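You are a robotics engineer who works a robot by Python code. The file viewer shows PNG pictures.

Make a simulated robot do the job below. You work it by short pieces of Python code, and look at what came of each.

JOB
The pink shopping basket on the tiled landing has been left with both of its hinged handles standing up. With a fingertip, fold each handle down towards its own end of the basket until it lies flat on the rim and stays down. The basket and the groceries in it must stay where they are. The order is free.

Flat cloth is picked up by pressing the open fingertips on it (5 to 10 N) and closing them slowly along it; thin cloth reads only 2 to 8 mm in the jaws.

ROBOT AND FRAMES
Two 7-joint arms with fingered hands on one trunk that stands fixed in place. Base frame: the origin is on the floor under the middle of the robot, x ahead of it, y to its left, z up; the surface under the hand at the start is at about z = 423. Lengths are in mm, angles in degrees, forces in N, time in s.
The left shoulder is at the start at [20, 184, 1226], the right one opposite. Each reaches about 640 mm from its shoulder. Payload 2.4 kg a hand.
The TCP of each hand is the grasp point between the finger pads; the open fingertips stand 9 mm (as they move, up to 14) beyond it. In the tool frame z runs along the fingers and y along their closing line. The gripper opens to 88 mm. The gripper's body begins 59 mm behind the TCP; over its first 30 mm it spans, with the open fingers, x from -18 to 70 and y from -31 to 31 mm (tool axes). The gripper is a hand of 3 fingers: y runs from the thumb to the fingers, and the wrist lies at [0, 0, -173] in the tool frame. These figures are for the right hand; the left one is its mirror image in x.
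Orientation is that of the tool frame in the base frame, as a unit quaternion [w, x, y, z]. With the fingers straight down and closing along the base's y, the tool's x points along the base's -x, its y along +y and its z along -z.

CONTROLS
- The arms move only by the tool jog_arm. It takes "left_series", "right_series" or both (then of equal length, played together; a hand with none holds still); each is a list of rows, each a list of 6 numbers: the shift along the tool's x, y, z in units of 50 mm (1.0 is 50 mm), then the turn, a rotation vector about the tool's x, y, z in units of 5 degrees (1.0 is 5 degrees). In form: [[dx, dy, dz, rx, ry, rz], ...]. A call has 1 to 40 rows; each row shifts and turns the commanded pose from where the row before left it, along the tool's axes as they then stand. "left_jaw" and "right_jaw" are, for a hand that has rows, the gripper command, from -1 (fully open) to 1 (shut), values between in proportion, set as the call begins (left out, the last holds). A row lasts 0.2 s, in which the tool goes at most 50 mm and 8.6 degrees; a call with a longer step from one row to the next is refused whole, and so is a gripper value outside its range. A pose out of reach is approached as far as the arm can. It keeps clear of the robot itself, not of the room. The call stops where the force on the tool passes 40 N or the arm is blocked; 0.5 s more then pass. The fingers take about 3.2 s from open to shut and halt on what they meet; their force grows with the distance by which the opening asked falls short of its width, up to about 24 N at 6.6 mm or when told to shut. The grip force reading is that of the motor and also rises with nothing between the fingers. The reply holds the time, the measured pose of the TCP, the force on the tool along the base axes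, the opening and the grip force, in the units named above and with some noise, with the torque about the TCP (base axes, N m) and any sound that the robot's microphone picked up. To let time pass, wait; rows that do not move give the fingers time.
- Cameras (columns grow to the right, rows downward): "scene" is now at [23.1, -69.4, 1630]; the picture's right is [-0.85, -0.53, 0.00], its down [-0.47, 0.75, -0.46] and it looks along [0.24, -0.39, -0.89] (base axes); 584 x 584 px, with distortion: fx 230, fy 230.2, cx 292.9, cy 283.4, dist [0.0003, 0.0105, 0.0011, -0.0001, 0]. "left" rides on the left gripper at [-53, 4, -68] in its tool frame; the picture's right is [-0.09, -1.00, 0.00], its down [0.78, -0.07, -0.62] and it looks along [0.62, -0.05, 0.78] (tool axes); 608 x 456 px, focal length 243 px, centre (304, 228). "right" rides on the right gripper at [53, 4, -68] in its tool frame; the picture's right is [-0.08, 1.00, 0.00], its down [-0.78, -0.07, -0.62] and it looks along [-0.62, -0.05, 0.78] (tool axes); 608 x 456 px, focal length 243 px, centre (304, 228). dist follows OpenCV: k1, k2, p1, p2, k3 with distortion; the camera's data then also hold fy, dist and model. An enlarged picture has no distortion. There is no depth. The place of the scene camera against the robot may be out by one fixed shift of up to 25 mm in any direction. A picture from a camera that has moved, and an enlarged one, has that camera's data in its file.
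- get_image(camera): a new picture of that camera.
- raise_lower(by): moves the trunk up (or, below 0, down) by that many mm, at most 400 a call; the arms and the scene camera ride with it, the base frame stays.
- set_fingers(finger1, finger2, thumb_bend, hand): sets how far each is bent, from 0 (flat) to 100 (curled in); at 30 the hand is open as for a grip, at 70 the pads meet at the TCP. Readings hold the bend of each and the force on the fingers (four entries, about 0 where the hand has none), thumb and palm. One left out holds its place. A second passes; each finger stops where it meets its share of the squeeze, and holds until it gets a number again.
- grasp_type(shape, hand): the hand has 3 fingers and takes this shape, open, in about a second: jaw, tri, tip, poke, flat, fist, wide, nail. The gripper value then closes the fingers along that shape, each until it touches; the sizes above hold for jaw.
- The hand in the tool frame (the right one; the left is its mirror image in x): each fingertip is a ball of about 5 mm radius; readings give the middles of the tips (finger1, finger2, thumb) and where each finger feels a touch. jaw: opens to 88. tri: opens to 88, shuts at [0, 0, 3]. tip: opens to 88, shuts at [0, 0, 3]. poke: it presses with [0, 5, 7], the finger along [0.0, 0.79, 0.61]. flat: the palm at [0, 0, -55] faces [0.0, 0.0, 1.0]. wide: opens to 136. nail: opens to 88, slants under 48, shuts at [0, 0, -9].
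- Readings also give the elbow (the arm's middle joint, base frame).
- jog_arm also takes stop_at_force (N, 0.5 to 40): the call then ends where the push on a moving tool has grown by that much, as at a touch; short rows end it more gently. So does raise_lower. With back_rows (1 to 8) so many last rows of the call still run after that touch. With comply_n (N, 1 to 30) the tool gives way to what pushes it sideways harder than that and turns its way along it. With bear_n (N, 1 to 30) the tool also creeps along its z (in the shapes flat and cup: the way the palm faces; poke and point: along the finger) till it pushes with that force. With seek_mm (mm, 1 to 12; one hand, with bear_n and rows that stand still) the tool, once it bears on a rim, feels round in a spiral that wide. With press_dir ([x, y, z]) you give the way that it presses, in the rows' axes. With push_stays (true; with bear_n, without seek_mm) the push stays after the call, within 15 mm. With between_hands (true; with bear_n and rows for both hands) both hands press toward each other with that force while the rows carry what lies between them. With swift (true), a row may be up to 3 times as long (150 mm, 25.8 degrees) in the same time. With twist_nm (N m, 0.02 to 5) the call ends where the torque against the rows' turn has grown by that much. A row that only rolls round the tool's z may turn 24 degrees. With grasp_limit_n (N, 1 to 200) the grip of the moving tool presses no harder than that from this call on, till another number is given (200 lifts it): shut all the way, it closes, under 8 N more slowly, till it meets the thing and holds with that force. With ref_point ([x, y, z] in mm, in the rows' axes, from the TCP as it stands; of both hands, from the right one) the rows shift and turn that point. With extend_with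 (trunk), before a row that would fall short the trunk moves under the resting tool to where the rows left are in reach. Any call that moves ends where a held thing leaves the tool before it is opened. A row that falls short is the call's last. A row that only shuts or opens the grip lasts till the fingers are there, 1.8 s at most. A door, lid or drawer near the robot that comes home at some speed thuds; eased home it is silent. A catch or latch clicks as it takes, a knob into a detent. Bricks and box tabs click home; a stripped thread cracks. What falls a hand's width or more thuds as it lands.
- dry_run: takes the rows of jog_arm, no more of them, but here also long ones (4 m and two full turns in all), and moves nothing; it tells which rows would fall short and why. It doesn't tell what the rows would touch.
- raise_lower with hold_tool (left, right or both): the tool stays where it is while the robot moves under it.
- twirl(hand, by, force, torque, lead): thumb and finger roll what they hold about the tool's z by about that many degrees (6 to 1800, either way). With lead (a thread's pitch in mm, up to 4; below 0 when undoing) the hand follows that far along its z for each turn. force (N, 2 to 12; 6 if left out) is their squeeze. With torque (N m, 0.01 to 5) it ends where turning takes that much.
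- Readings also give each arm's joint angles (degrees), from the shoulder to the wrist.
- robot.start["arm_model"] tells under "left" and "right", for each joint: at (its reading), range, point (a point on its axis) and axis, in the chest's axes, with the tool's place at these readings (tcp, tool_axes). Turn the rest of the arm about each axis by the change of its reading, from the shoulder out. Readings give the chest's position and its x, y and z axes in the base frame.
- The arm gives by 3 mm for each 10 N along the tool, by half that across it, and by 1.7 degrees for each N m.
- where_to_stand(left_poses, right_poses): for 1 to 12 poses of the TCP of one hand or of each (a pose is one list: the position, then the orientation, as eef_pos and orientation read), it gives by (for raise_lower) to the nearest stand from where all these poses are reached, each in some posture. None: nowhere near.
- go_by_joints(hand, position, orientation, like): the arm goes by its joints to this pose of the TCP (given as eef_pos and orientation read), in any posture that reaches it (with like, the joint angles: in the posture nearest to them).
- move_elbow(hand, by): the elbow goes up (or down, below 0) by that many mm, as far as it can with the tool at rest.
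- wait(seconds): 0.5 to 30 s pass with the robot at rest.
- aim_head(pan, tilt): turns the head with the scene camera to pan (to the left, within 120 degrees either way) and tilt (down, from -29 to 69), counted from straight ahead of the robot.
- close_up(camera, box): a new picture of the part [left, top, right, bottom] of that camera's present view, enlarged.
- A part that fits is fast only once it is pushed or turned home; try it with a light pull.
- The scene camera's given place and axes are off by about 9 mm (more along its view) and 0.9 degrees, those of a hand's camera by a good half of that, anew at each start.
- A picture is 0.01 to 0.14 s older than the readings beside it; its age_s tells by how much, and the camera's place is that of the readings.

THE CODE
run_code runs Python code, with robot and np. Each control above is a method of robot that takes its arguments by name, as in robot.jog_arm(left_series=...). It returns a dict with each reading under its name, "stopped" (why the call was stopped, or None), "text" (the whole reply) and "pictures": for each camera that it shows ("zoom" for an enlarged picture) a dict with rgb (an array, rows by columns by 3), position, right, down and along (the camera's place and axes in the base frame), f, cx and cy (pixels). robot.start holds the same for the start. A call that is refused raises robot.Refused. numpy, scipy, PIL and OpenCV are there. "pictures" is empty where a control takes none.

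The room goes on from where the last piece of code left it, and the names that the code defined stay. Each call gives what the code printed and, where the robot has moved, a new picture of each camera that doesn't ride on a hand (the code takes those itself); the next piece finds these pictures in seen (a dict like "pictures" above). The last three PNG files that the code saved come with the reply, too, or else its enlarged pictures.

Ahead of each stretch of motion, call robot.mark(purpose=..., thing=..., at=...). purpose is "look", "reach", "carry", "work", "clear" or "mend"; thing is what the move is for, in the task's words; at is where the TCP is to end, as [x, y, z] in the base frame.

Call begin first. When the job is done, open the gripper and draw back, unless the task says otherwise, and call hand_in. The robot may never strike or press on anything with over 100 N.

Request:
begin()

```text
The code runs in /workdir/runs/start0.
time: 0.0
left_eef_pos: [270.8, -43.4, 1012.9]
left_orientation: [0.001, 0.001, 1.0, 0.0]
left_contact_force: [0.7, -0.3, -0.2]
left_torque: [0.02, 0.01, -0.03]
left_gripper_width: 87.8
left_gripper_force: 0.1
left_shape: jaw
left_bend: [30.0, 30.0, 30.0]
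left_finger forces: [0.0, 0.0, 0.1, 0.0, 0.0, 0.0]
left_fingertips: [[-8.8, 49.4, 2.7], [7.8, 49.3, 3.5], [-0.4, -49.4, 3.8]]
left_joint angles: [105.3, -0.5, 65.2, 97.9, 103.2, 64.0, 2.0]
left_elbow: [254.2, 157.5, 1278.5]
right_eef_pos: [108.0, -451.9, 974.4]
right_orientation: [0.0, 0.0, 1.0, 0.0]
right_contact_force: [0.2, 0.1, 0.5]
right_torque: [0.0, -0.01, 0.01]
right_gripper_width: 87.9
right_gripper_force: 0.0
right_shape: jaw
right_bend: [30.0, 30.0, 30.0]
right_finger forces: [0.0, 0.0, 0.1, 0.0, 0.1, 0.1]
right_fingertips: [[8.5, 49.0, 4.4], [-7.2, 49.5, 3.9], [0.2, -50.5, 2.7]]
right_joint angles: [116.1, 29.4, -62.5, 114.8, -97.7, 44.7, -45.1]
right_elbow: [199.5, -319.0, 1301.3]
trunk travel left (down, up): [-439.0, 391.0]
chest position: [-0.1, -0.8, 1225.2]
chest axes: [[1.0, 0.0, -0.0002], [0.0, 1.0, 0.0002], [0.0002, -0.0002, 1.0]]
head pan, tilt: [-58.2, 62.4]
at 0 s; pictures: scene
```

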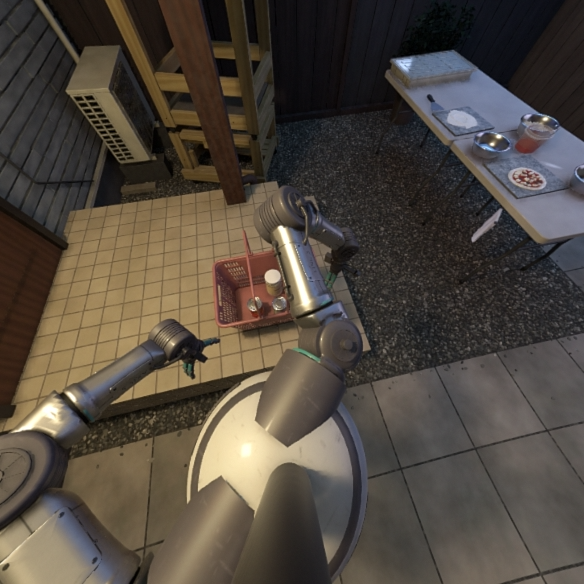

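```python
from PIL import Image
import json
print({k:v for k,v in robot.start.items() if k not in('pictures','text')})
def sv(p,n):
    Image.fromarray(p['rgb']).save(n)
    print(n,{k:v for k,v in p.items() if k!='rgb'})
r=robot.close_up(camera='scene',box=[195,210,335,350]); z0=r['pictures']['zoom']; sv(z0,'z0.png')
L0=robot.get_image(camera='left')['pictures']['left']; sv(L0,'L0.png')
R0=robot.get_image(camera='right')['pictures']['right']; sv(R0,'R0.png')
S0=robot.start['pictures']['scene']; print({k:v for k,v in S0.items() if k!='rgb'})
```

```text
{'stopped': None, 'time': 0.0, 'left_eef_pos': [270.8, -43.4, 1012.9], 'left_orientation': [0.001, 0.001, 1.0, 0.0], 'left_contact_force': [0.7, -0.3, -0.2], 'left_torque': [0.02, 0.01, -0.03], 'left_gripper_width': 87.8, 'left_gripper_force': 0.1, 'left_shape': 'jaw', 'left_bend': [30.0, 30.0, 30.0], 'left_finger forces': [0.0, 0.0, 0.1, 0.0, 0.0, 0.0], 'left_fingertips': [[-8.8, 49.4, 2.7], [7.8, 49.3, 3.5], [-0.4, -49.4, 3.8]], 'left_joint angles': [105.3, -0.5, 65.2, 97.9, 103.2, 64.0, 2.0], 'left_elbow': [254.2, 157.5, 1278.5], 'right_eef_pos': [108.0, -451.9, 974.4], 'right_orientation': [0.0, 0.0, 1.0, 0.0], 'right_contact_force': [0.2, 0.1, 0.5], 'right_torque': [0.0, -0.01, 0.01], 'right_gripper_width': 87.9, 'right_gripper_force': 0.0, 'right_shape': 'jaw', 'right_bend': [30.0, 30.0, 30.0], 'right_finger forces': [0.0, 0.0, 0.1, 0.0, 0.1, 0.1], 'right_fingertips': [[8.5, 49.0, 4.4], [-7.2, 49.5, 3.9], [0.2, -50.5, 2.7]], 'right_joint angles': [116.1, 29.4, -62.5, 114.8, -97.7, 44.7, -45.1], 'right_elbow': [199.5, -319.0, 1301.3], 'trunk travel left (down, up)': [-439.0, 391.0], 'chest position': [-0.1, -0.8, 1225.2], 'chest axes': [[1.0, 0.0, -0.0002], [0.0, 1.0, 0.0002], [0.0002, -0.0002, 1.0]], 'head pan, tilt':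 [-58.2, 62.4], 'arm_model': {'left': {'at': [105.28, -0.55, 65.24, 97.86, 103.2, 64.0, 1.99], 'range': [[-66.0, 170.0], [-23.0, 147.0], [-147.0, 147.0], [2.0, 144.0], [-164.0, 164.0], [-115.0, 115.0], [-172.0, 172.0]], 'point': [[19.7, 123.4, 0.2], [19.7, 184.5, 0.2], [88.9, 183.8, 19.1], [253.1, 158.4, 52.6], [276.3, 91.5, 27.1], [271.7, -43.4, -38.7], [271.7, -43.4, -93.7]], 'axis': [[0.0, -1.0, 0.0002], [-0.2637, 0.0002, 0.9646], [-0.9646, 0.0095, -0.2637], [0.2433, 0.4186, -0.875], [0.0308, 0.8983, 0.4383], [0.9994, -0.0345, 0.0005], [-0.0005, 0.0001, 1.0]], 'slides': [False, False, False, False, False, False, False], 'tcp': [271.8, -43.4, -211.8], 'tool_axes': [[-1.0, -0.0002, -0.0005], [-0.0002, 1.0, -0.0001], [0.0005, -0.0001, -1.0]]}, 'right': {'at': [116.13, 29.37, -62.52, 114.78, -97.71, 44.68, -45.11], 'range': [[-66.0, 170.0], [-23.0, 147.0], [-147.0, 147.0], [2.0, 144.0], [-164.0, 164.0], [-115.0, 115.0], [-172.0, 172.0]], 'point': [[19.7, -123.0, 0.3], [19.7, -184.1, 0.3], [75.8, -219.3, 27.8], [201.9, -321.7, 76.3], [183.3, -376.9, 28.5], [108.5, -451.4, -78.3], [108.6, -451.5, -133.3]], 'axis': [[0.0, -1.0, 0.0002], [0.4406, -0.0001, -0.8977], [0.7824, -0.4903, 0.384], [0.594, 0.4021, -0.6967], [-0.4979, -0.4965, -0.711], [0.7058, -0.7084, 0.0004], [0.0003, -0.0003, -1.0]], 'slides': [False, False, False, False, False, False, False], 'tcp': [108.6, -451.5, -251.4], 'tool_axes': [[-1.0, -0.0001, -0.0003], [-0.0001, 1.0, -0.0003], [0.0003, -0.0003, -1.0]]}}}
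z0.png {'position': array([  23.1,  -69.4, 1630. ]), 'right': array([-8.503e-01, -5.262e-01,  1.000e-04]), 'down': array([-0.4666,  0.7539, -0.4624]), 'along': array([ 0.2432, -0.3933, -0.8867]), 'f': 959.7, 'cx': 408.2, 'cy': 306.5, 'age_s': 0.034}
L0.png {'position': array([ 324.6,  -39.4, 1083. ]), 'right': array([ 8.490e-02, -9.964e-01,  2.000e-04]), 'down': array([-0.7813, -0.0664,  0.6207]), 'along': array([-0.6184, -0.0528, -0.7841]), 'f': 242.8, 'cx': 304.0, 'cy': 228.0, 'age_s': 0.053}
R0.png {'position': array([  55.6, -447.6, 1041.5]), 'right': array([0.0862, 0.9963, 0.0012]), 'down': array([ 0.7807, -0.0682,  0.6212]), 'along': array([ 0.619 , -0.0527, -0.7836]), 'f': 242.8, 'cx': 304.0, 'cy': 228.0, 'age_s': 0.055}
{'position': array([  23.1,  -69.4, 1630. ]), 'right': array([-8.503e-01, -5.262e-01,  1.000e-04]), 'down': array([-0.4666,  0.7539, -0.4624]), 'along': array([ 0.2432, -0.3933, -0.8867]), 'f': 230.0, 'cx': 292.9, 'cy': 283.4, 'fy': 230.2, 'dist': array([ 0.0003,  0.0105,  0.0011, -0.0001,  0.    ]), 'model': 'radial', 'age_s': 0.034}
at 0 s; pictures: z0.png, L0.png, R0.png
```

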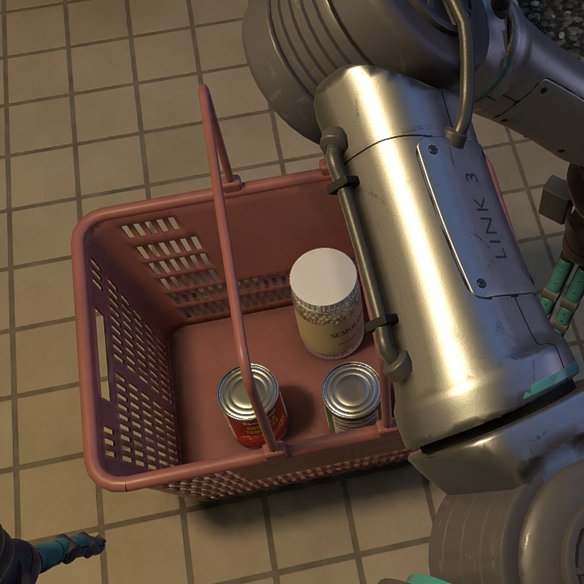

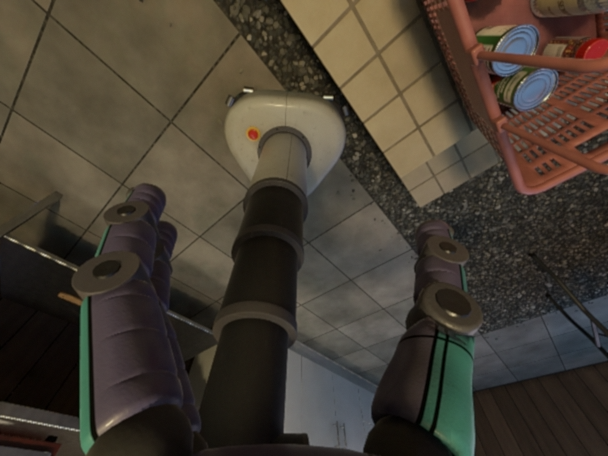

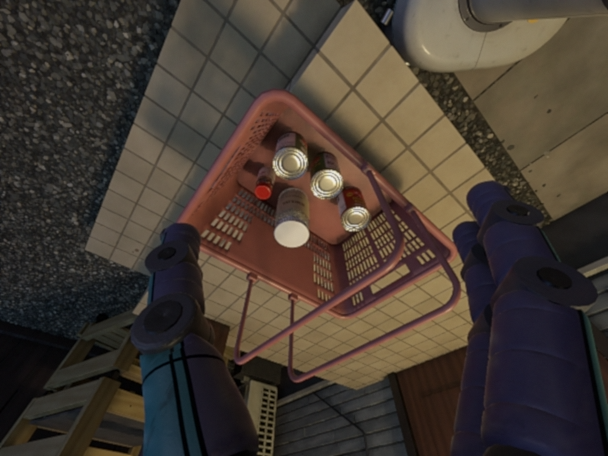

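```python
Rz1=robot.close_up(camera='right',box=[200,240,400,390])['pictures']['zoom']; sv(Rz1,'Rz1.png')
Rz2=robot.close_up(camera='right',box=[300,150,500,330])['pictures']['zoom']; sv(Rz2,'Rz2.png')
Lz1=robot.close_up(camera='left',box=[400,0,608,208])['pictures']['zoom']; sv(Lz1,'Lz1.png')
```

```text
Rz1.png {'position': array([  55.6, -447.6, 1041.5]), 'right': array([0.0862, 0.9963, 0.0012]), 'down': array([ 0.7807, -0.0682,  0.6212]), 'along': array([ 0.619 , -0.0527, -0.7836]), 'f': 738.0, 'cx': 316.2, 'cy': -36.5, 'age_s': 0.055}
Rz2.png {'position': array([  55.6, -447.6, 1041.5]), 'right': array([0.0862, 0.9963, 0.0012]), 'down': array([ 0.7807, -0.0682,  0.6212]), 'along': array([ 0.619 , -0.0527, -0.7836]), 'f': 615.0, 'cx': 60.8, 'cy': 197.6, 'age_s': 0.055}
Lz1.png {'position': array([ 324.6,  -39.4, 1083. ]), 'right': array([ 8.490e-02, -9.964e-01,  2.000e-04]), 'down': array([-0.7813, -0.0664,  0.6207]), 'along': array([-0.6184, -0.0528, -0.7841]), 'f': 532.2, 'cx': -58.5, 'cy': 499.8, 'age_s': 0.053}
at 0 s; pictures: Rz1.png, Rz2.png, Lz1.png
```

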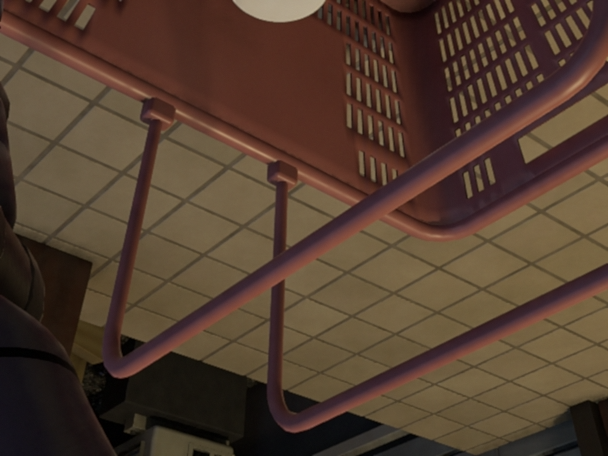

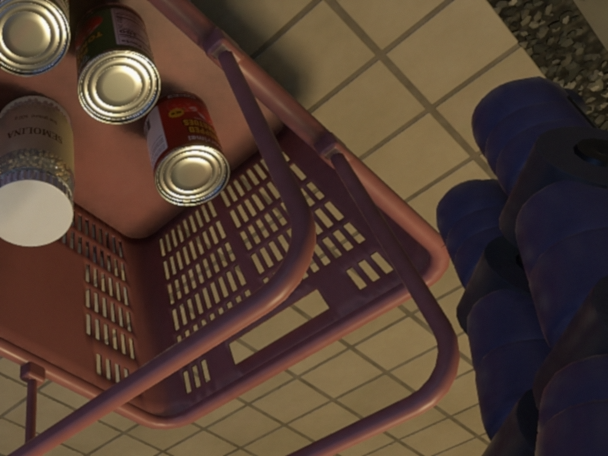

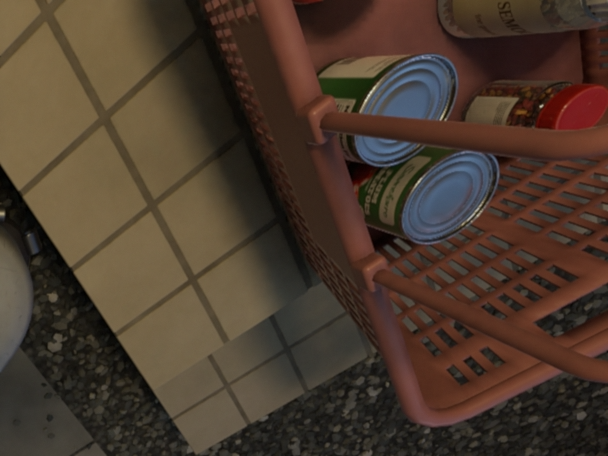

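```python
def ray(p,u,v):
    d=p['along']+p['right']*(u-p['cx'])/p['f']+p['down']*(v-p['cy'])/p.get('fy',p['f'])
    return np.array(p['position'],float),d/np.linalg.norm(d)
def tri(*obs):
    A=np.zeros((3,3));b=np.zeros(3);rs=[ray(*o) for o in obs]
    for o,d in rs:
        M=np.eye(3)-np.outer(d,d);A+=M;b+=M@o
    x=np.linalg.solve(A,b)
    return x.round(1),[round(float(np.linalg.norm(np.cross(x-o,d))),1) for o,d in rs]
def proj(p,X):
    d=np.array(X,float)-p['position']
    return np.array([p['cx']+p['f']*(d@p['right'])/(d@p['along']),p['cy']+p.get('fy',p['f'])*(d@p['down'])/(d@p['along'])])
def atz(p,u,v,z):
    o,d=ray(p,u,v);return (o+d*(z-o[2])/d[2]).round(1)
print('An',tri((z0,275,449),(Rz2,331,148),(Lz1,320,120)),tri((Rz2,331,148),(Lz1,320,120)))
print('Bn',tri((z0,387,430),(Rz2,222,48),(Lz1,373,272)),tri((Rz2,222,48),(Lz1,373,272)))
print('Af',tri((z0,231,185),(Rz1,283,174)))
print('Bf',tri((z0,329,165),(Rz1,158,112)))
print('A top far',tri((z0,204,89),(Rz1,288,422)))
print('A top near',tri((z0,241,345),(Rz2,443,375)))
print('corner A near',tri((z0,100,481),(Rz2,441,260)))
print('corner A far',tri((z0,84,222),(Rz1,440,233)))
print('corner B near',tri((Lz1,425,415),(R0,277,94)))
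```

```text
An (array([ 319.6, -277. ,  672.4]), [4.0, 2.6, 4.9]) (array([ 321.9, -275.9,  672.6]), [3.3, 3.3])
Bn (array([ 234.3, -360.3,  671.9]), [6.9, 1.7, 7.6]) (array([ 237.5, -361. ,  673.5]), [4.3, 4.3])
Af (array([ 546.8, -516. ,  685.8]), [0.2, 0.2])
Bf (array([ 462.3, -598.6,  688.5]), [1.0, 1.0])
A top far (array([ 538.4, -507.6,  868.2]), [2.0, 2.0])
A top near (array([ 328.9, -291. ,  866.6]), [9.9, 9.9])
corner A near (array([ 451.6, -155.6,  663.4]), [1.1, 1.1])
corner A far (array([ 671.3, -388.5,  669.3]), [1.1, 1.1])
corner B near (array([ 120.3, -493. ,  657.2]), [4.5, 4.5])
at 0 s; pictures: none, as the robot has not moved
```

```python
Rz3=robot.close_up(camera='right',box=[180,80,380,230])['pictures']['zoom']
Rz4=robot.close_up(camera='right',box=[200,240,480,400])['pictures']['zoom']
robot.mark(purpose='reach',thing='basket handle',at=[310,-410,900])
r=robot.grasp_type(shape='poke',hand='right'); print(r['text'])
R1=robot.get_image(camera='right')['pictures']['right']; sv(R1,'R1.png')
z1=robot.close_up(camera='scene',box=[300,220,380,300])['pictures']['zoom']; sv(z1,'z1.png')
```

```text
time: 1.6
left_eef_pos: [270.8, -43.4, 1012.9]
left_orientation: [0.001, 0.001, 1.0, 0.0]
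left_contact_force: [1.0, 0.5, 0.2]
left_torque: [0.02, -0.03, 0.01]
left_gripper_width: 87.8
left_gripper_force: 0.0
left_shape: jaw
left_bend: [30.0, 30.0, 30.0]
left_finger forces: [0.0, 0.0, 0.1, 0.1, 0.1, 0.1]
left_fingertips: [[-8.8, 49.4, 2.7], [7.8, 49.3, 3.5], [-0.4, -49.4, 3.8]]
left_joint angles: [105.3, -0.5, 65.2, 97.9, 103.2, 64.0, 2.0]
left_elbow: [254.2, 157.5, 1278.5]
right_eef_pos: [107.9, -451.9, 974.4]
right_orientation: [0.0, 0.0, 1.0, 0.0]
right_contact_force: [-0.6, -0.7, -0.5]
right_torque: [0.0, 0.0, 0.0]
right_gripper_width: 0.1
right_gripper_force: 0.1
right_shape: poke
right_bend: [74.0, 74.0, 100.0]
right_finger forces: [0.0, 0.0, 0.1, 0.1, 0.1, 0.0]
right_fingertips: [[8.3, 9.0, -12.8], [-8.8, 9.3, -12.9], [-0.1, 19.2, -7.8]]
right_joint angles: [116.1, 29.4, -62.5, 114.8, -97.7, 44.7, -45.1]
right_elbow: [199.5, -319.0, 1301.3]
trunk travel left (down, up): [-439.0, 391.0]
chest position: [-0.1, -0.8, 1225.2]
chest axes: [[1.0, 0.0, -0.0002], [0.0, 1.0, 0.0002], [0.0002, -0.0002, 1.0]]
head pan, tilt: [-58.2, 62.4]
R1.png {'position': array([  55.6, -447.6, 1041.5]), 'right': array([0.0863, 0.9963, 0.0011]), 'down': array([ 0.7807, -0.0682,  0.6212]), 'along': array([ 0.6189, -0.0527, -0.7837]), 'f': 242.8, 'cx': 304.0, 'cy': 228.0, 'age_s': 0.048}
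z1.png {'position': array([  23.1,  -69.4, 1630. ]), 'right': array([-8.503e-01, -5.262e-01,  1.000e-04]), 'down': array([-0.4666,  0.7539, -0.4624]), 'along': array([ 0.2432, -0.3933, -0.8867]), 'f': 1678.5, 'cx': -51.7, 'cy': 462.8, 'age_s': 0.028}
at 2 s; pictures: scene, R1.png, z1.png
```

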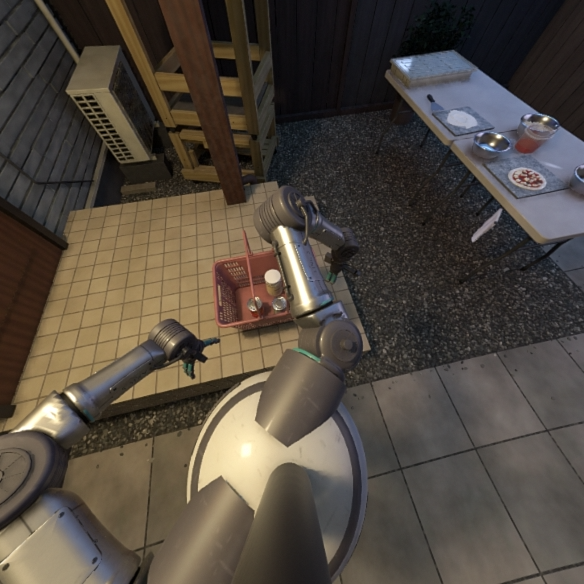

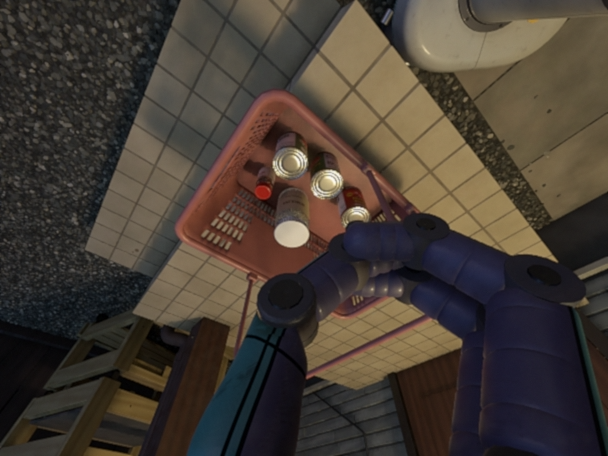

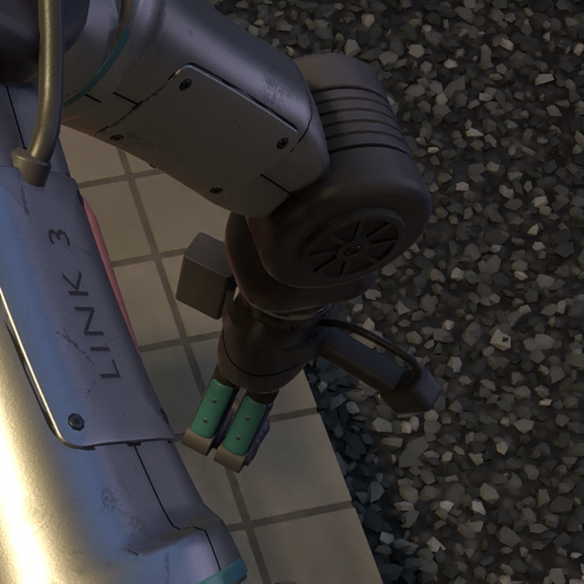

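```python
r=robot.get_image(camera='right'); print(r['text']); R1=r['pictures']['right']; sv(R1,'R1.png')
print(r.keys())
```

```text
taken
R1.png {'position': array([  55.6, -447.6, 1041.5]), 'right': array([0.0863, 0.9963, 0.0011]), 'down': array([ 0.7807, -0.0682,  0.6212]), 'along': array([ 0.6189, -0.0527, -0.7837]), 'f': 242.8, 'cx': 304.0, 'cy': 228.0, 'age_s': 0.048}
dict_keys(['stopped', 'text', 'taken', 'pictures'])
at 2 s; pictures: R1.png
```

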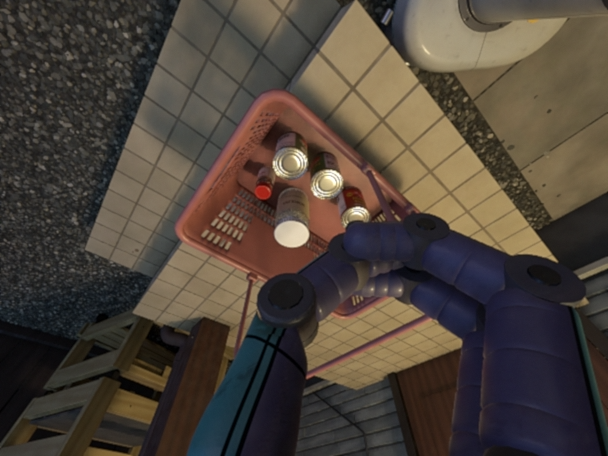

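```python
r=robot.wait(seconds=0.5)
def rr(r):
    print('t',r['time'],'stopped',r['stopped'])
    for k,v in r.items():
        if k.startswith('right') or k in('chest position',) or 'sound' in k: print(' ',k,v)
rr(r)
p=robot.close_up(camera='right',box=[230,160,500,360])['pictures']['zoom']
Image.fromarray((255*(p['rgb']/255.)**0.6).astype('uint8')).save('f.png'); print({k:v for k,v in p.items() if k!='rgb'})
```

```text
t 2.1 stopped None
  right_eef_pos [108.0, -451.9, 974.4]
  right_orientation [0.0, 0.0, 1.0, 0.0]
  right_contact_force [0.6, 0.6, 0.3]
  right_mean force [-0.21, -0.35, 0.08]
  right_torque [0.03, 0.02, 0.02]
  right_gripper_width 0.1
  right_gripper_force 0.1
  right_shape poke
  right_bend [74.0, 74.0, 99.0]
  right_finger forces [0.1, 0.0, 0.0, 0.1, 0.1, 0.0]
  right_fingertips [[8.3, 9.0, -12.8], [-8.8, 9.3, -12.9], [0.1, 18.0, -10.1]]
  right_joint angles [116.1, 29.4, -62.5, 114.8, -97.7, 44.7, -45.1]
  right_elbow [199.5, -319.0, 1301.3]
  chest position [-0.1, -0.8, 1225.2]
{'position': array([  55.6, -447.6, 1041.5]), 'right': array([0.0862, 0.9963, 0.0012]), 'down': array([ 0.7807, -0.0682,  0.6212]), 'along': array([ 0.6189, -0.0527, -0.7836]), 'f': 546.7, 'cx': 166.6, 'cy': 155.9, 'age_s': 0.056}
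at 2 s; pictures: scene, f.png
```

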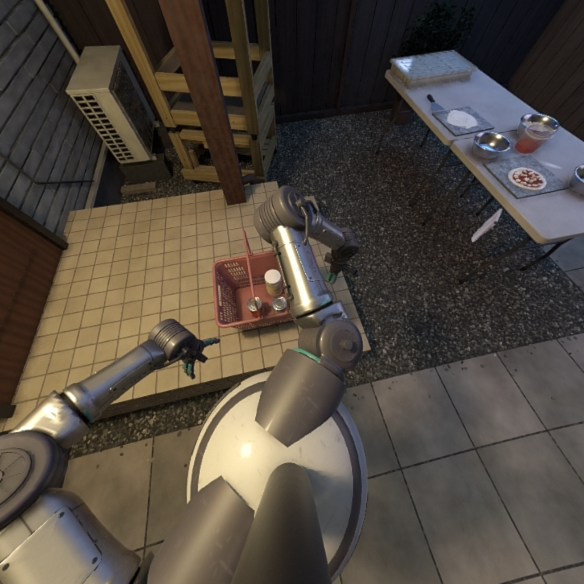

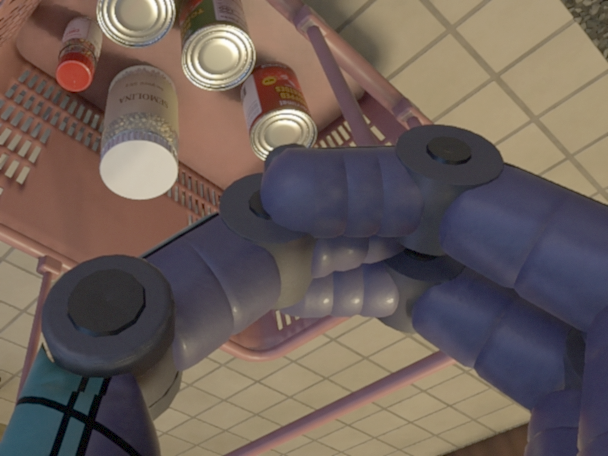

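```python
Fz=p
from PIL import ImageDraw
def crop(p,box,s,name,g=0.6,pts=None,grid=10):
    im=Image.fromarray((255*(p['rgb']/255.)**g).astype('uint8')).crop(box)
    im=im.resize((im.width*s,im.height*s),Image.BICUBIC); d=ImageDraw.Draw(im)
    if grid:
        for x in range((box[0]//grid+1)*grid,box[2],grid):
            d.line([((x-box[0])*s,0),((x-box[0])*s,6)],fill='yellow'); d.text(((x-box[0])*s-8,8),str(x),fill='yellow')
        for y in range((box[1]//grid+1)*grid,box[3],grid):
            d.line([(0,(y-box[1])*s),(6,(y-box[1])*s)],fill='yellow'); d.text((8,(y-box[1])*s-5),str(y),fill='yellow')
    for q in (pts or []):
        x,y=(q[0]-box[0])*s,(q[1]-box[1])*s; rad=q[2]*s if len(q)>2 else 1.5
        d.ellipse([x-rad,y-rad,x+rad,y+rad],outline='lime')
    im.save(name)
crop(R0,(130,200,230,350),6,'a.png',pts=[(181,241,18)])
crop(R0,(440,170,560,290),7,'b.png',pts=[(488,202,20),(469,238,17)])
```

```text
at 2 s; pictures: a.png, b.png
```

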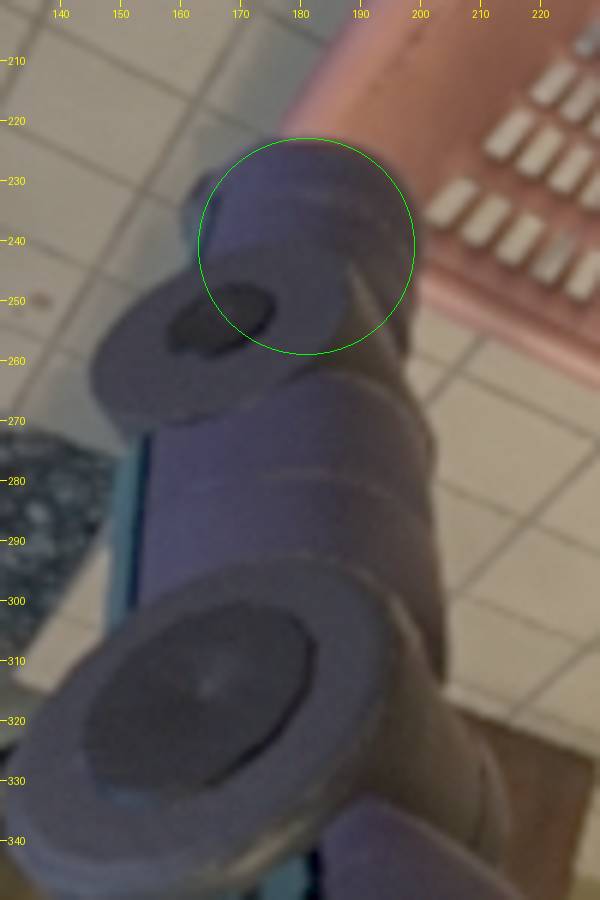

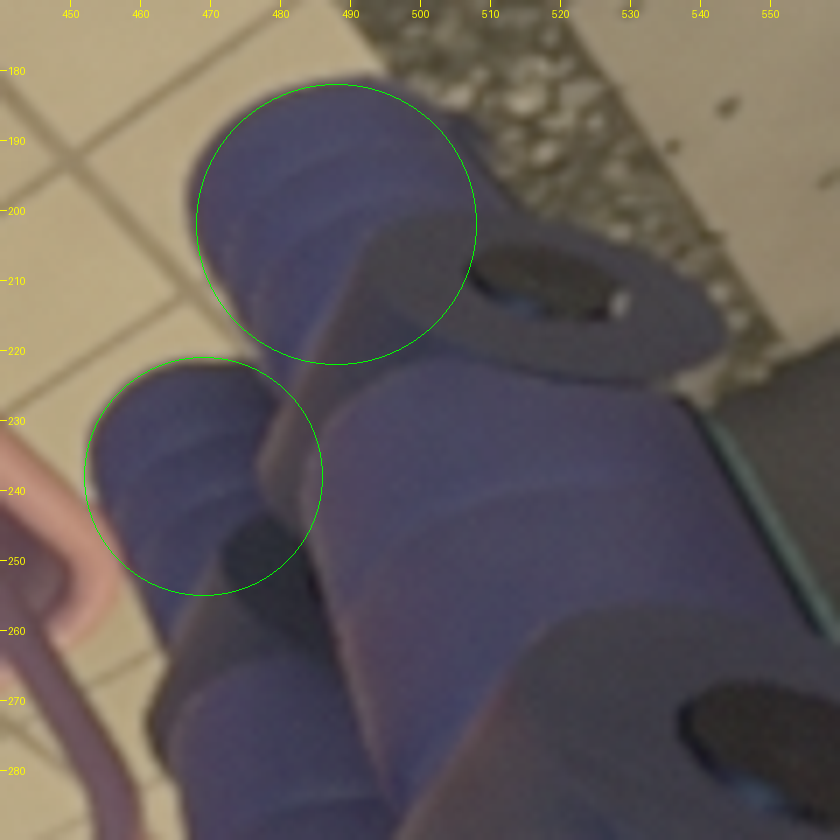

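```python
from scipy.spatial.transform import Rotation as Rot
from scipy.optimize import least_squares
def q2R(q): return Rot.from_quat([q[1],q[2],q[3],q[0]]).as_matrix()
def R2q(R):
    q=Rot.from_matrix(R).as_quat(); return [q[3],q[0],q[1],q[2]]
RR0=q2R([0,0,1,0]); PR0=np.array([108,-451.9,974.4])
for p_ in (R0,R1,Rz1,Rz2,Rz3,Rz4,Fz): p_['cam']='R';p_['Rt']=RR0
for p_ in (L0,Lz1): p_['cam']='L';p_['Rt']=RR0
for p_ in (z0,z1): p_['cam']='S';p_['Rt']=np.eye(3)
def corr(p,c):
    i={'R':0,'L':6,'S':12}[p['cam']]; Rt=p['Rt']
    dR=Rot.from_rotvec(Rt@np.radians(c[i+3:i+6])).as_matrix()
    q=dict(p); q['position']=p['position']+Rt@c[i:i+3]
    for k in('right','down','along'): q[k]=dR@p[k]
    return q
known=[(R0,PR0+RR0@np.array([0.2,-50.5,2.7]),(182,241),2),(R0,PR0+RR0@np.array([8.5,49,4.4]),(488,201),2),(R0,PR0+RR0@np.array([-7.2,49.5,3.9]),(470,238),2),
 (Fz,PR0+RR0@np.array([8.3,9,-12.8]),(305,191),5)]
def f0(c):
    c=np.r_[c,np.zeros(12)]
    res=[(proj(corr(p,c),X)-uv)/s for p,X,uv,s in known]
    return np.r_[np.concatenate(res),c[:3]/4,c[3:6]/0.4]
s=least_squares(f0,np.zeros(6));print(s.x.round(2),s.fun.round(1))
crop(Rz3,(0,0,608,456),2,'a.png',grid=40)
crop(Rz4,(0,0,608,456),2,'b.png',grid=40)
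crop(z1,(150,330,300,480),6,'c.png',grid=20,pts=[proj(z1,PR0+RR0@np.array(t)) for t in([8,37,-30],[-8,37,-30])])
```

```text
[ 0.11 -7.7   6.91  0.32  0.05 -0.16] [ 0.1  0.4 -1.  -1.1  0.6  0.1  0.2  0.4  0.  -1.9  1.7  0.8  0.1 -0.4]
at 2 s; pictures: a.png, b.png, c.png
```

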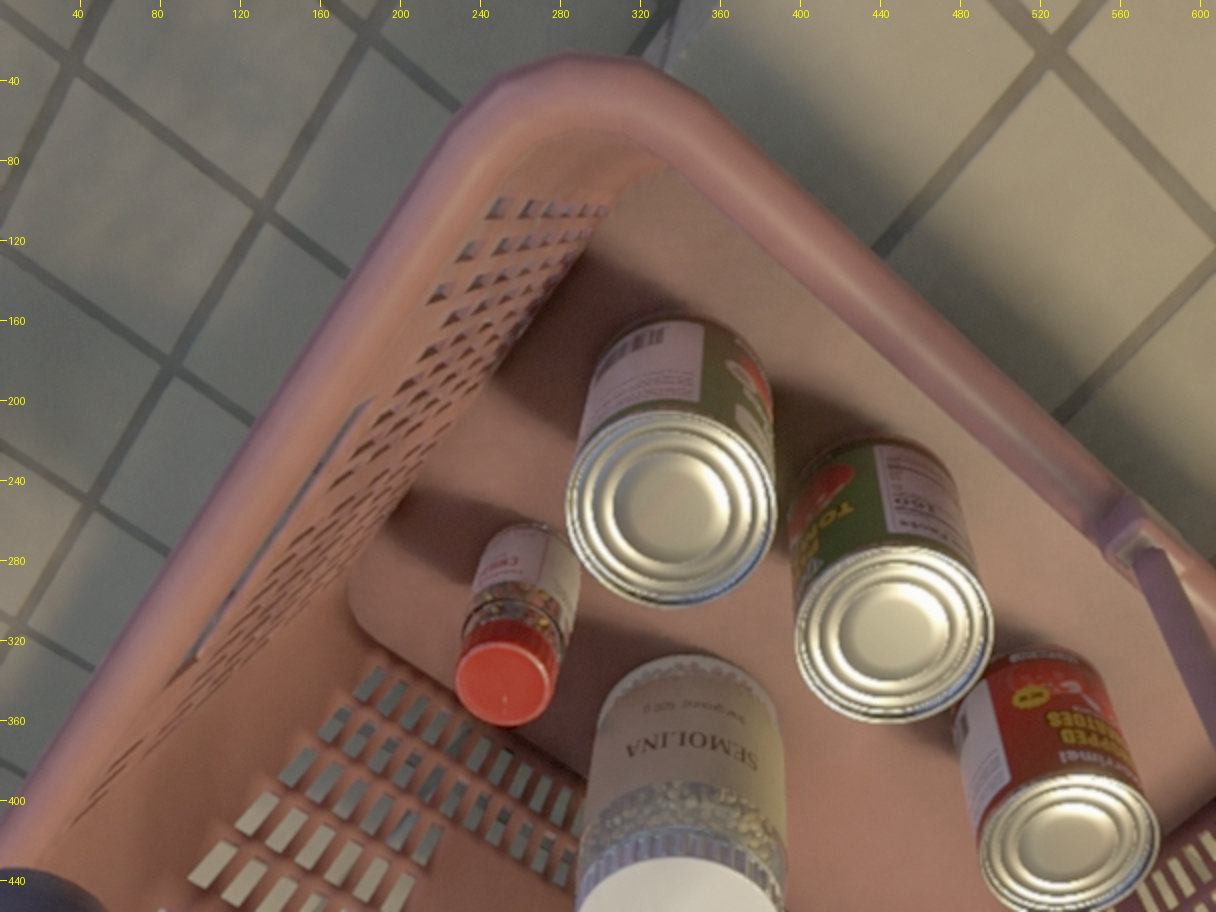

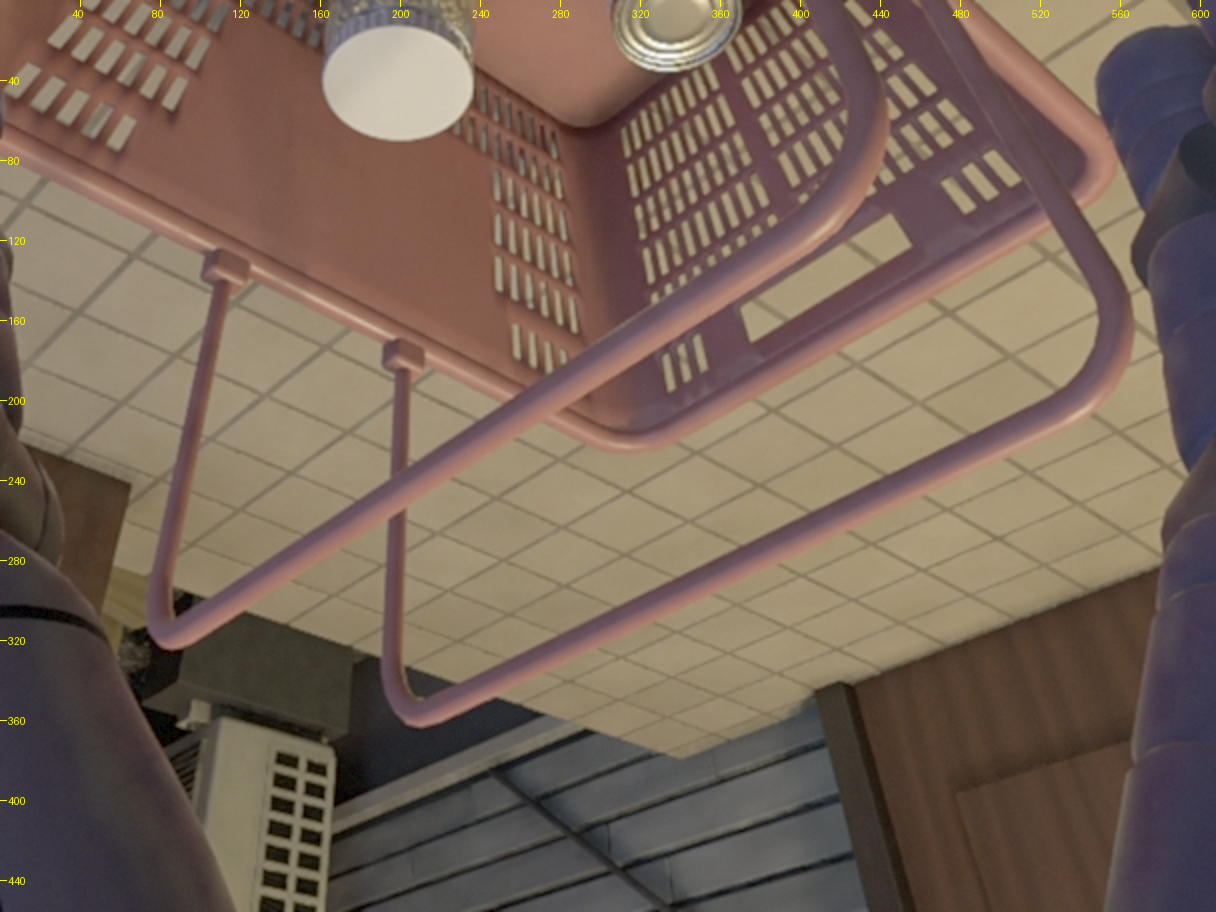

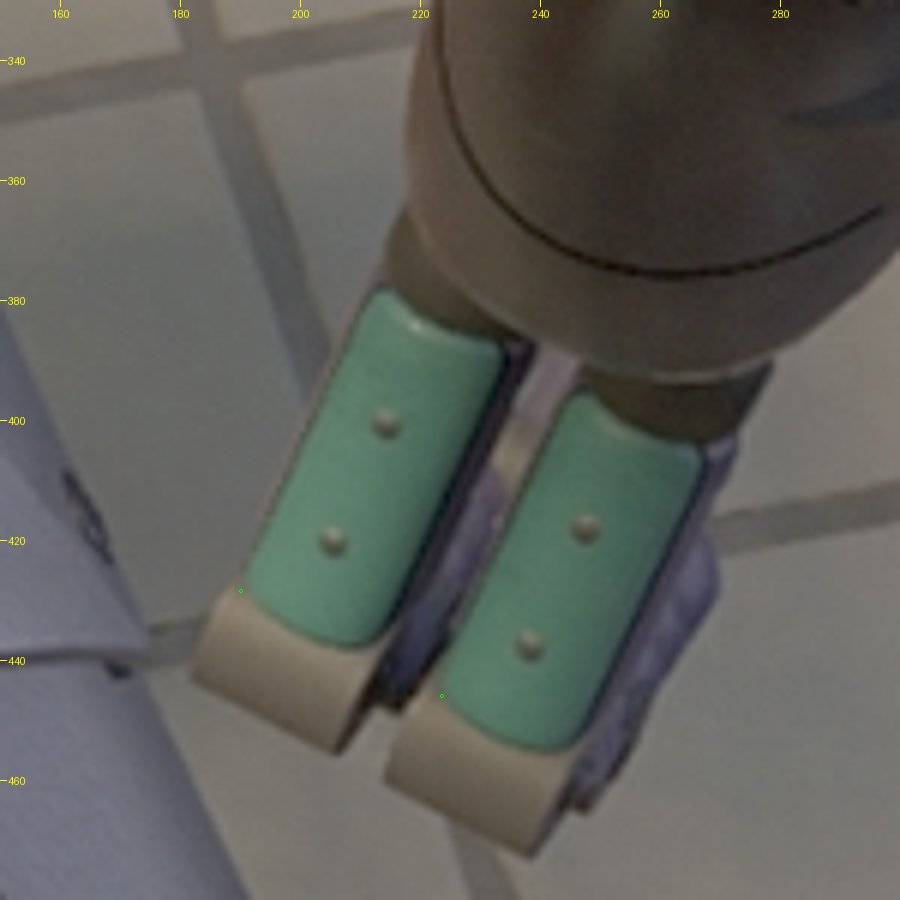

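```python
PL0=np.array([270.8,-43.4,1012.9])
known+= [(L0,PL0+RR0@np.array([-0.4,-49.4,3.8]),(435,237),3),(L0,PL0+RR0@np.array([-8.8,49.4,2.7]),(148,200),3),(L0,PL0+RR0@np.array([7.8,49.3,3.5]),(163,236),3)]
names='cx cy yaw zr Lh Wh a zh w0 w1 H pA pB'.split()
m0=np.array([385,-432,45,662,250,165,60,672,163,160,190,0,0.])
def frame(m):
    y=np.radians(m[2]); return np.array([m[0],m[1],0]),np.array([np.cos(y),np.sin(y),0]),np.array([np.sin(y),-np.cos(y),0])
Z=np.array([0,0,1.])
def segs(m,pA=None,pB=None):
    d=dict(zip(names,m));C,U,V=frame(m);S={}
    if pA is not None:d['pA']=pA
    if pB is not None:d['pB']=pB
    for h,sg in(('A',1),('B',-1)):
        ph=np.radians(d['p'+h]);O=C+sg*d['a']*U+d['zh']*Z;T=O+d['H']*(sg*np.sin(ph)*U+np.cos(ph)*Z)
        S[h+'bar']=(T-d['w1']*V,T+d['w1']*V);S[h+'n']=(O-d['w0']*V,T-d['w1']*V);S[h+'f']=(O+d['w0']*V,T+d['w1']*V)
        E=C+sg*d['Lh']*U+d['zr']*Z;S[h+'rim']=(E-d['Wh']*V,E+d['Wh']*V)
    S['nrim']=(S['Arim'][0],S['Brim'][0]);S['frim']=(S['Arim'][1],S['Brim'][1])
    return S
h=lambda *a:[(x/2,y/2) for x,y in a]
lines=[(Rz4,'Bbar',h((240,598),(400,492),(600,358),(780,242))),(Rz4,'Abar',h((480,687),(700,584),(1000,437))),
(Rz4,'Bf',h((219,295),(166,560))),(Rz4,'Af',h((402,380),(394,650))),(Rz4,'frim',h((60,166),(320,307),(500,396))),(Rz4,'Arim',h((720,404),(1000,246))),
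(Rz2,'Bn',[(230,65),(290,190)]),(Rz2,'An',[(340,162),(425,300)]),(Rz2,'nrim',[(400,212)]),
(Rz3,'nrim',h((780,205),(1050,455))),(Rz3,'Brim',h((410,232),(80,750))),
(z0,'Abar',[(210,140),(222,225),(236,315)]),(z0,'An',[(255,400),(270,440)]),(z0,'Af',[(218,135),(228,175)]),
(z0,'Arim',[(79,260),(89,440)]),(z0,'nrim',[(160,477),(350,437)]),(z0,'frim',[(130,209),(290,179)]),
(Lz1,'An',[(340,122),(560,143)]),(Lz1,'Bn',[(390,280),(570,363)]),(Lz1,'nrim',[(283,30),(345,200),(398,360)]),(Lz1,'Brim',[(480,402),(540,372)])]
points=[(z0,'An',(275,450)),(Rz2,'An',(329,146)),(Lz1,'An',(319,120)),(z0,'Bn',(388,428)),(Rz2,'Bn',(219,45)),(Lz1,'Bn',(371,272)),(z0,'Af',(231,185)),(Rz1,'Af',(283,173)),(Rz1,'Bf',(158,111))]
def fres(x):
    m,c=x[:13],x[13:31];S=segs(m);res=[]
    for p,X,uv,s in known: res+=list((proj(corr(p,c),X)-uv)/s)
    for p,k,pts in lines:
        q=corr(p,c);a,b=S[k]
        for uv in pts:
            o,d=ray(q,*uv);n=np.cross(d,b-a);n/=np.linalg.norm(n);res.append((a-o)@n/1.0)
    for p,k,uv in points:
        o,d=ray(corr(p,c),*uv);res+=list(np.cross(S[k][0]-o,d)/2)
    return np.r_[res,c[:3]/5,c[3:6]/.4,c[6:9]/5,c[9:12]/.4,c[12:15]/14,c[15:18]/.7]
s=least_squares(fres,np.r_[m0,np.zeros(18)],loss='soft_l1');X=s.x
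sd=np.sqrt(np.diag(np.linalg.inv(s.jac.T@s.jac)))
print({n:(round(v,1),round(e,1)) for n,v,e in zip(names,X,sd)});print(X[13:].round(1));print(s.fun.round(1))
```

```text
{'cx': (np.float64(398.7), np.float64(2.5)), 'cy': (np.float64(-446.8), np.float64(2.1)), 'yaw': (np.float64(45.0), np.float64(0.3)), 'zr': (np.float64(654.8), np.float64(3.8)), 'Lh': (np.float64(250.1), np.float64(1.8)), 'Wh': (np.float64(172.8), np.float64(1.4)), 'a': (np.float64(60.7), np.float64(0.6)), 'zh': (np.float64(662.2), np.float64(3.5)), 'w0': (np.float64(173.8), np.float64(1.5)), 'w1': (np.float64(173.1), np.float64(1.9)), 'H': (np.float64(194.2), np.float64(2.2)), 'pA': (np.float64(0.5), np.float64(0.5)), 'pB': (np.float64(-0.9), np.float64(0.5))}
[-0.2 -8.   6.8  0.   0.2 -0.1 -0.4 -1.5  6.6  0.   0.6  0.6 -6.   1.
 -8.  -0.5 -0.3  0.8]
[-0.1  0.7 -1.1 -1.4  0.5 -0.1  0.4  0.3  0.1 -0.7 -0.1 -0.1  0.3  0.4
  0.9  0.4 -0.4 -0.  -0.7  0.3 -0.3  0.2 -0.2  0.1  0.5 -1.3  2.8  1.6
 -1.6  0.5  0.3 -0.1  0.1 -0.1  0.7 -0.7 -0.3 -1.6  0.8 -0.6  0.4  0.2
 -0.1  0.2 -1.4  0.4 -0.5  1.8 -0.4  0.4 -1.4  0.4 -0.2  0.9 -0.  -1.1
 -0.6  1.2  0.4  0.3  0.4 -0.7 -0.2 -0.2 -0.7  0.8 -0.2 -0.2  0.2 -0.1
 -0.1  0.1 -0.1 -0.5  0.6 -0.1 -0.4  0.2 -0.1 -0.1 -0.3  0.1  0.3 -0.
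  0.4  0.2 -0.3  0.3 -0.  -1.6  1.4  0.   0.6 -0.3 -0.1 -0.3  1.3  0.
  1.4  1.5 -0.4  0.1 -0.6 -0.8 -0.4  1.2]
at 2 s; pictures: none, as the robot has not moved
```

```python
robot.mark(purpose='reach',thing='basket handle',at=[310,-390,860])
r=robot.set_fingers(thumb_bend=50,hand='right'); rr(r)
R2=robot.get_image(camera='right')['pictures']['right']; crop(R2,(0,0,608,456),2,'a.png',grid=40)
```

```text
t 3.4 stopped None
  right_eef_pos [108.0, -451.9, 974.4]
  right_orientation [0.0, 0.0, 1.0, 0.0]
  right_contact_force [-0.6, -0.3, 0.5]
  right_mean force [-0.09, -0.17, -0.13]
  right_torque [0.0, 0.0, 0.0]
  right_gripper_width 20.9
  right_gripper_force 0.0
  right_shape fingers
  right_bend [78.0, 78.0, 40.0]
  right_finger forces [0.0, 0.0, 0.0, 0.0, 0.1, 0.1]
  right_fingertips [[8.3, 8.0, -19.2], [-8.2, 7.4, -18.8], [0.8, -20.5, 0.9]]
  right_joint angles [116.1, 29.4, -62.5, 114.8, -97.7, 44.7, -45.1]
  right_elbow [199.5, -319.0, 1301.3]
  chest position [-0.1, -0.8, 1225.2]
at 3 s; pictures: scene, a.png
```

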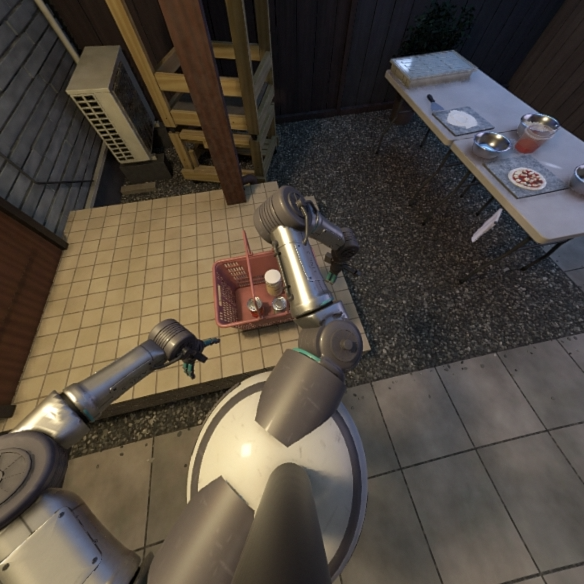

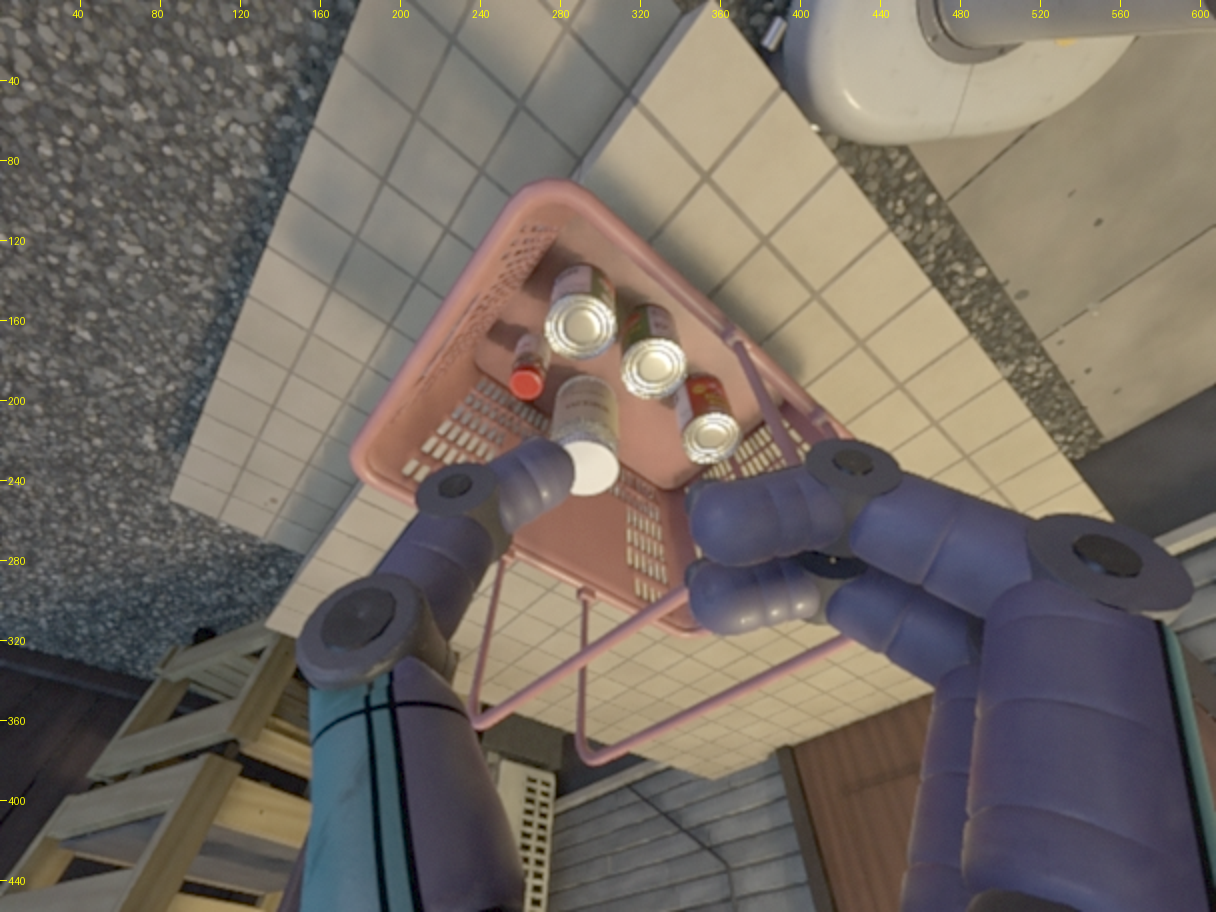

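```python
R2['cam']='R';R2['Rt']=RR0
q=corr(R2,X[13:])
for nm,uv,xx in(('tip',(270,236),0.8),('dj',(228,243),6.5),('mj',(179,310),8.5),('f1',(366,261),8.3),('f1dj',(426,231),14.5)):
    o,d=ray(q,*uv);o=RR0.T@(o-PR0);d=RR0.T@d;print(nm,(o+d*(xx-o[0])/d[0]).round(1))
m=X[:13].copy();C,U,V=frame(m)
tip=np.array([0.8,-20.5,0.9])
def ori(lu,lv):
    B=np.c_[-V,U,-Z]
    return Rot.from_rotvec(np.cross(-Z,V)*np.radians(lv)).as_matrix()@Rot.from_rotvec(np.cross(-Z,U)*np.radians(lu)).as_matrix()@B
def pose(u,v,z,lu,lv):
    R=ori(lu,lv);return C+u*U+v*V+z*Z-R@tip,R
for vv in(-70,-100):
    keys=[pose(-30,vv,900,-20,12),pose(-45,vv,855,-20,12),pose(-190,vv,810,0,12),pose(-250,vv,678,15,12),pose(45,vv,855,10,15),pose(190,vv,810,18,18),pose(250,vv,678,25,20)]
    for P,R in keys:
        W=P-173*R[:,2];print(P.round(),W.round(),[round(np.linalg.norm(W-[20,-184,zs])) for zs in(1050,1000,950)])
    print(robot.where_to_stand(right_poses=[[float(a) for a in list(P)+R2q(R)] for P,R in keys])['text'])
```

```text
tip [  0.8 -19.5   2.3]
dj [  6.5 -30.1  -6.6]
mj [  8.5 -34.4 -30.1]
f1 [  8.3   7.7 -18.8]
f1dj [ 14.5  21.6 -16.3]
[ 343. -406.  894.] [ 361. -340. 1053.] [375, 379, 389]
[ 333. -417.  849.] [ 351. -351. 1008.] [373, 370, 375]
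[ 230. -518.  811.] [ 204. -492.  980.] [366, 360, 360]
[ 186. -560.  684.] [ 130. -567.  848.] [447, 426, 411]
[ 395. -351.  860.] [ 342. -341. 1024.] [360, 360, 366]
[ 496. -248.  817.] [ 422. -250.  974.] [415, 409, 408]
[ 537. -206.  687.] [ 447. -220.  835.] [480, 460, 444]
by: -300.0
[ 322. -385.  894.] [ 340. -319. 1053.] [347, 351, 362]
[ 311. -396.  849.] [ 329. -330. 1008.] [345, 342, 347]
[ 209. -496.  811.] [ 183. -471.  980.] [337, 331, 331]
[ 165. -539.  684.] [ 108. -546.  848.] [424, 402, 386]
[ 374. -330.  860.] [ 321. -320. 1024.] [332, 331, 339]
[ 475. -227.  817.] [ 401. -229.  974.] [391, 385, 385]
[ 516. -185.  687.] [ 426. -198.  835.] [460, 439, 423]
by: -300.0
at 3 s; pictures: scene
```

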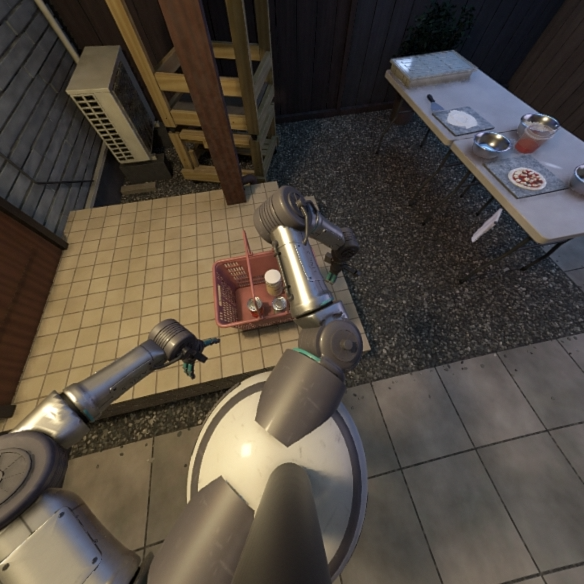

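```python
from scipy.spatial.transform import Slerp
VV=-90
def cur(r): return np.array(r['right_eef_pos']),q2R(r['right_orientation'])
def rows_of(P,R,poses):
    rows=[]
    for P1,R1_ in poses:
        rows.append([float(a) for a in np.r_[R.T@(P1-P)/50,np.degrees(Rot.from_matrix(R.T@R1_).as_rotvec())/5]]);P,R=P1,R1_
    return rows
def line(a,b,n,lift=0):
    sl=Slerp([0,1],Rot.from_matrix([a[1],b[1]]));out=[]
    for i in range(1,n+1):
        t=i/n;t=t*t*(3-2*t);out.append((a[0]+(b[0]-a[0])*t+Z*lift*4*t*(1-t),sl(t).as_matrix()))
    return out
def tipb(r):
    P,R=cur(r);T=P+R@np.array(r['right_fingertips'][2])-C;return np.array([T@U,T@V,T[2]]).round(1)
a=cur(r);b=pose(-15,VV,895,-20,12)
rows=rows_of(*a,line(a,b,10,lift=12))
d=robot.dry_run(right_series=rows);print(d['text'])
print({k:v for k,v in d.items() if k!='text'})
```

```text
every row is in reach
right fingertips at the last pose, as now bent (base frame): [[343.0, -363.0, 902.0], [354.0, -374.0, 905.0], [325.0, -394.0, 895.0]]
{'stopped': None, 'every row is in reach': '', 'right fingertips at the last pose, as now bent (base frame)': [[343.0, -363.0, 902.0], [354.0, -374.0, 905.0], [325.0, -394.0, 895.0]], 'pictures': {}}
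at 3 s; pictures: scene
```

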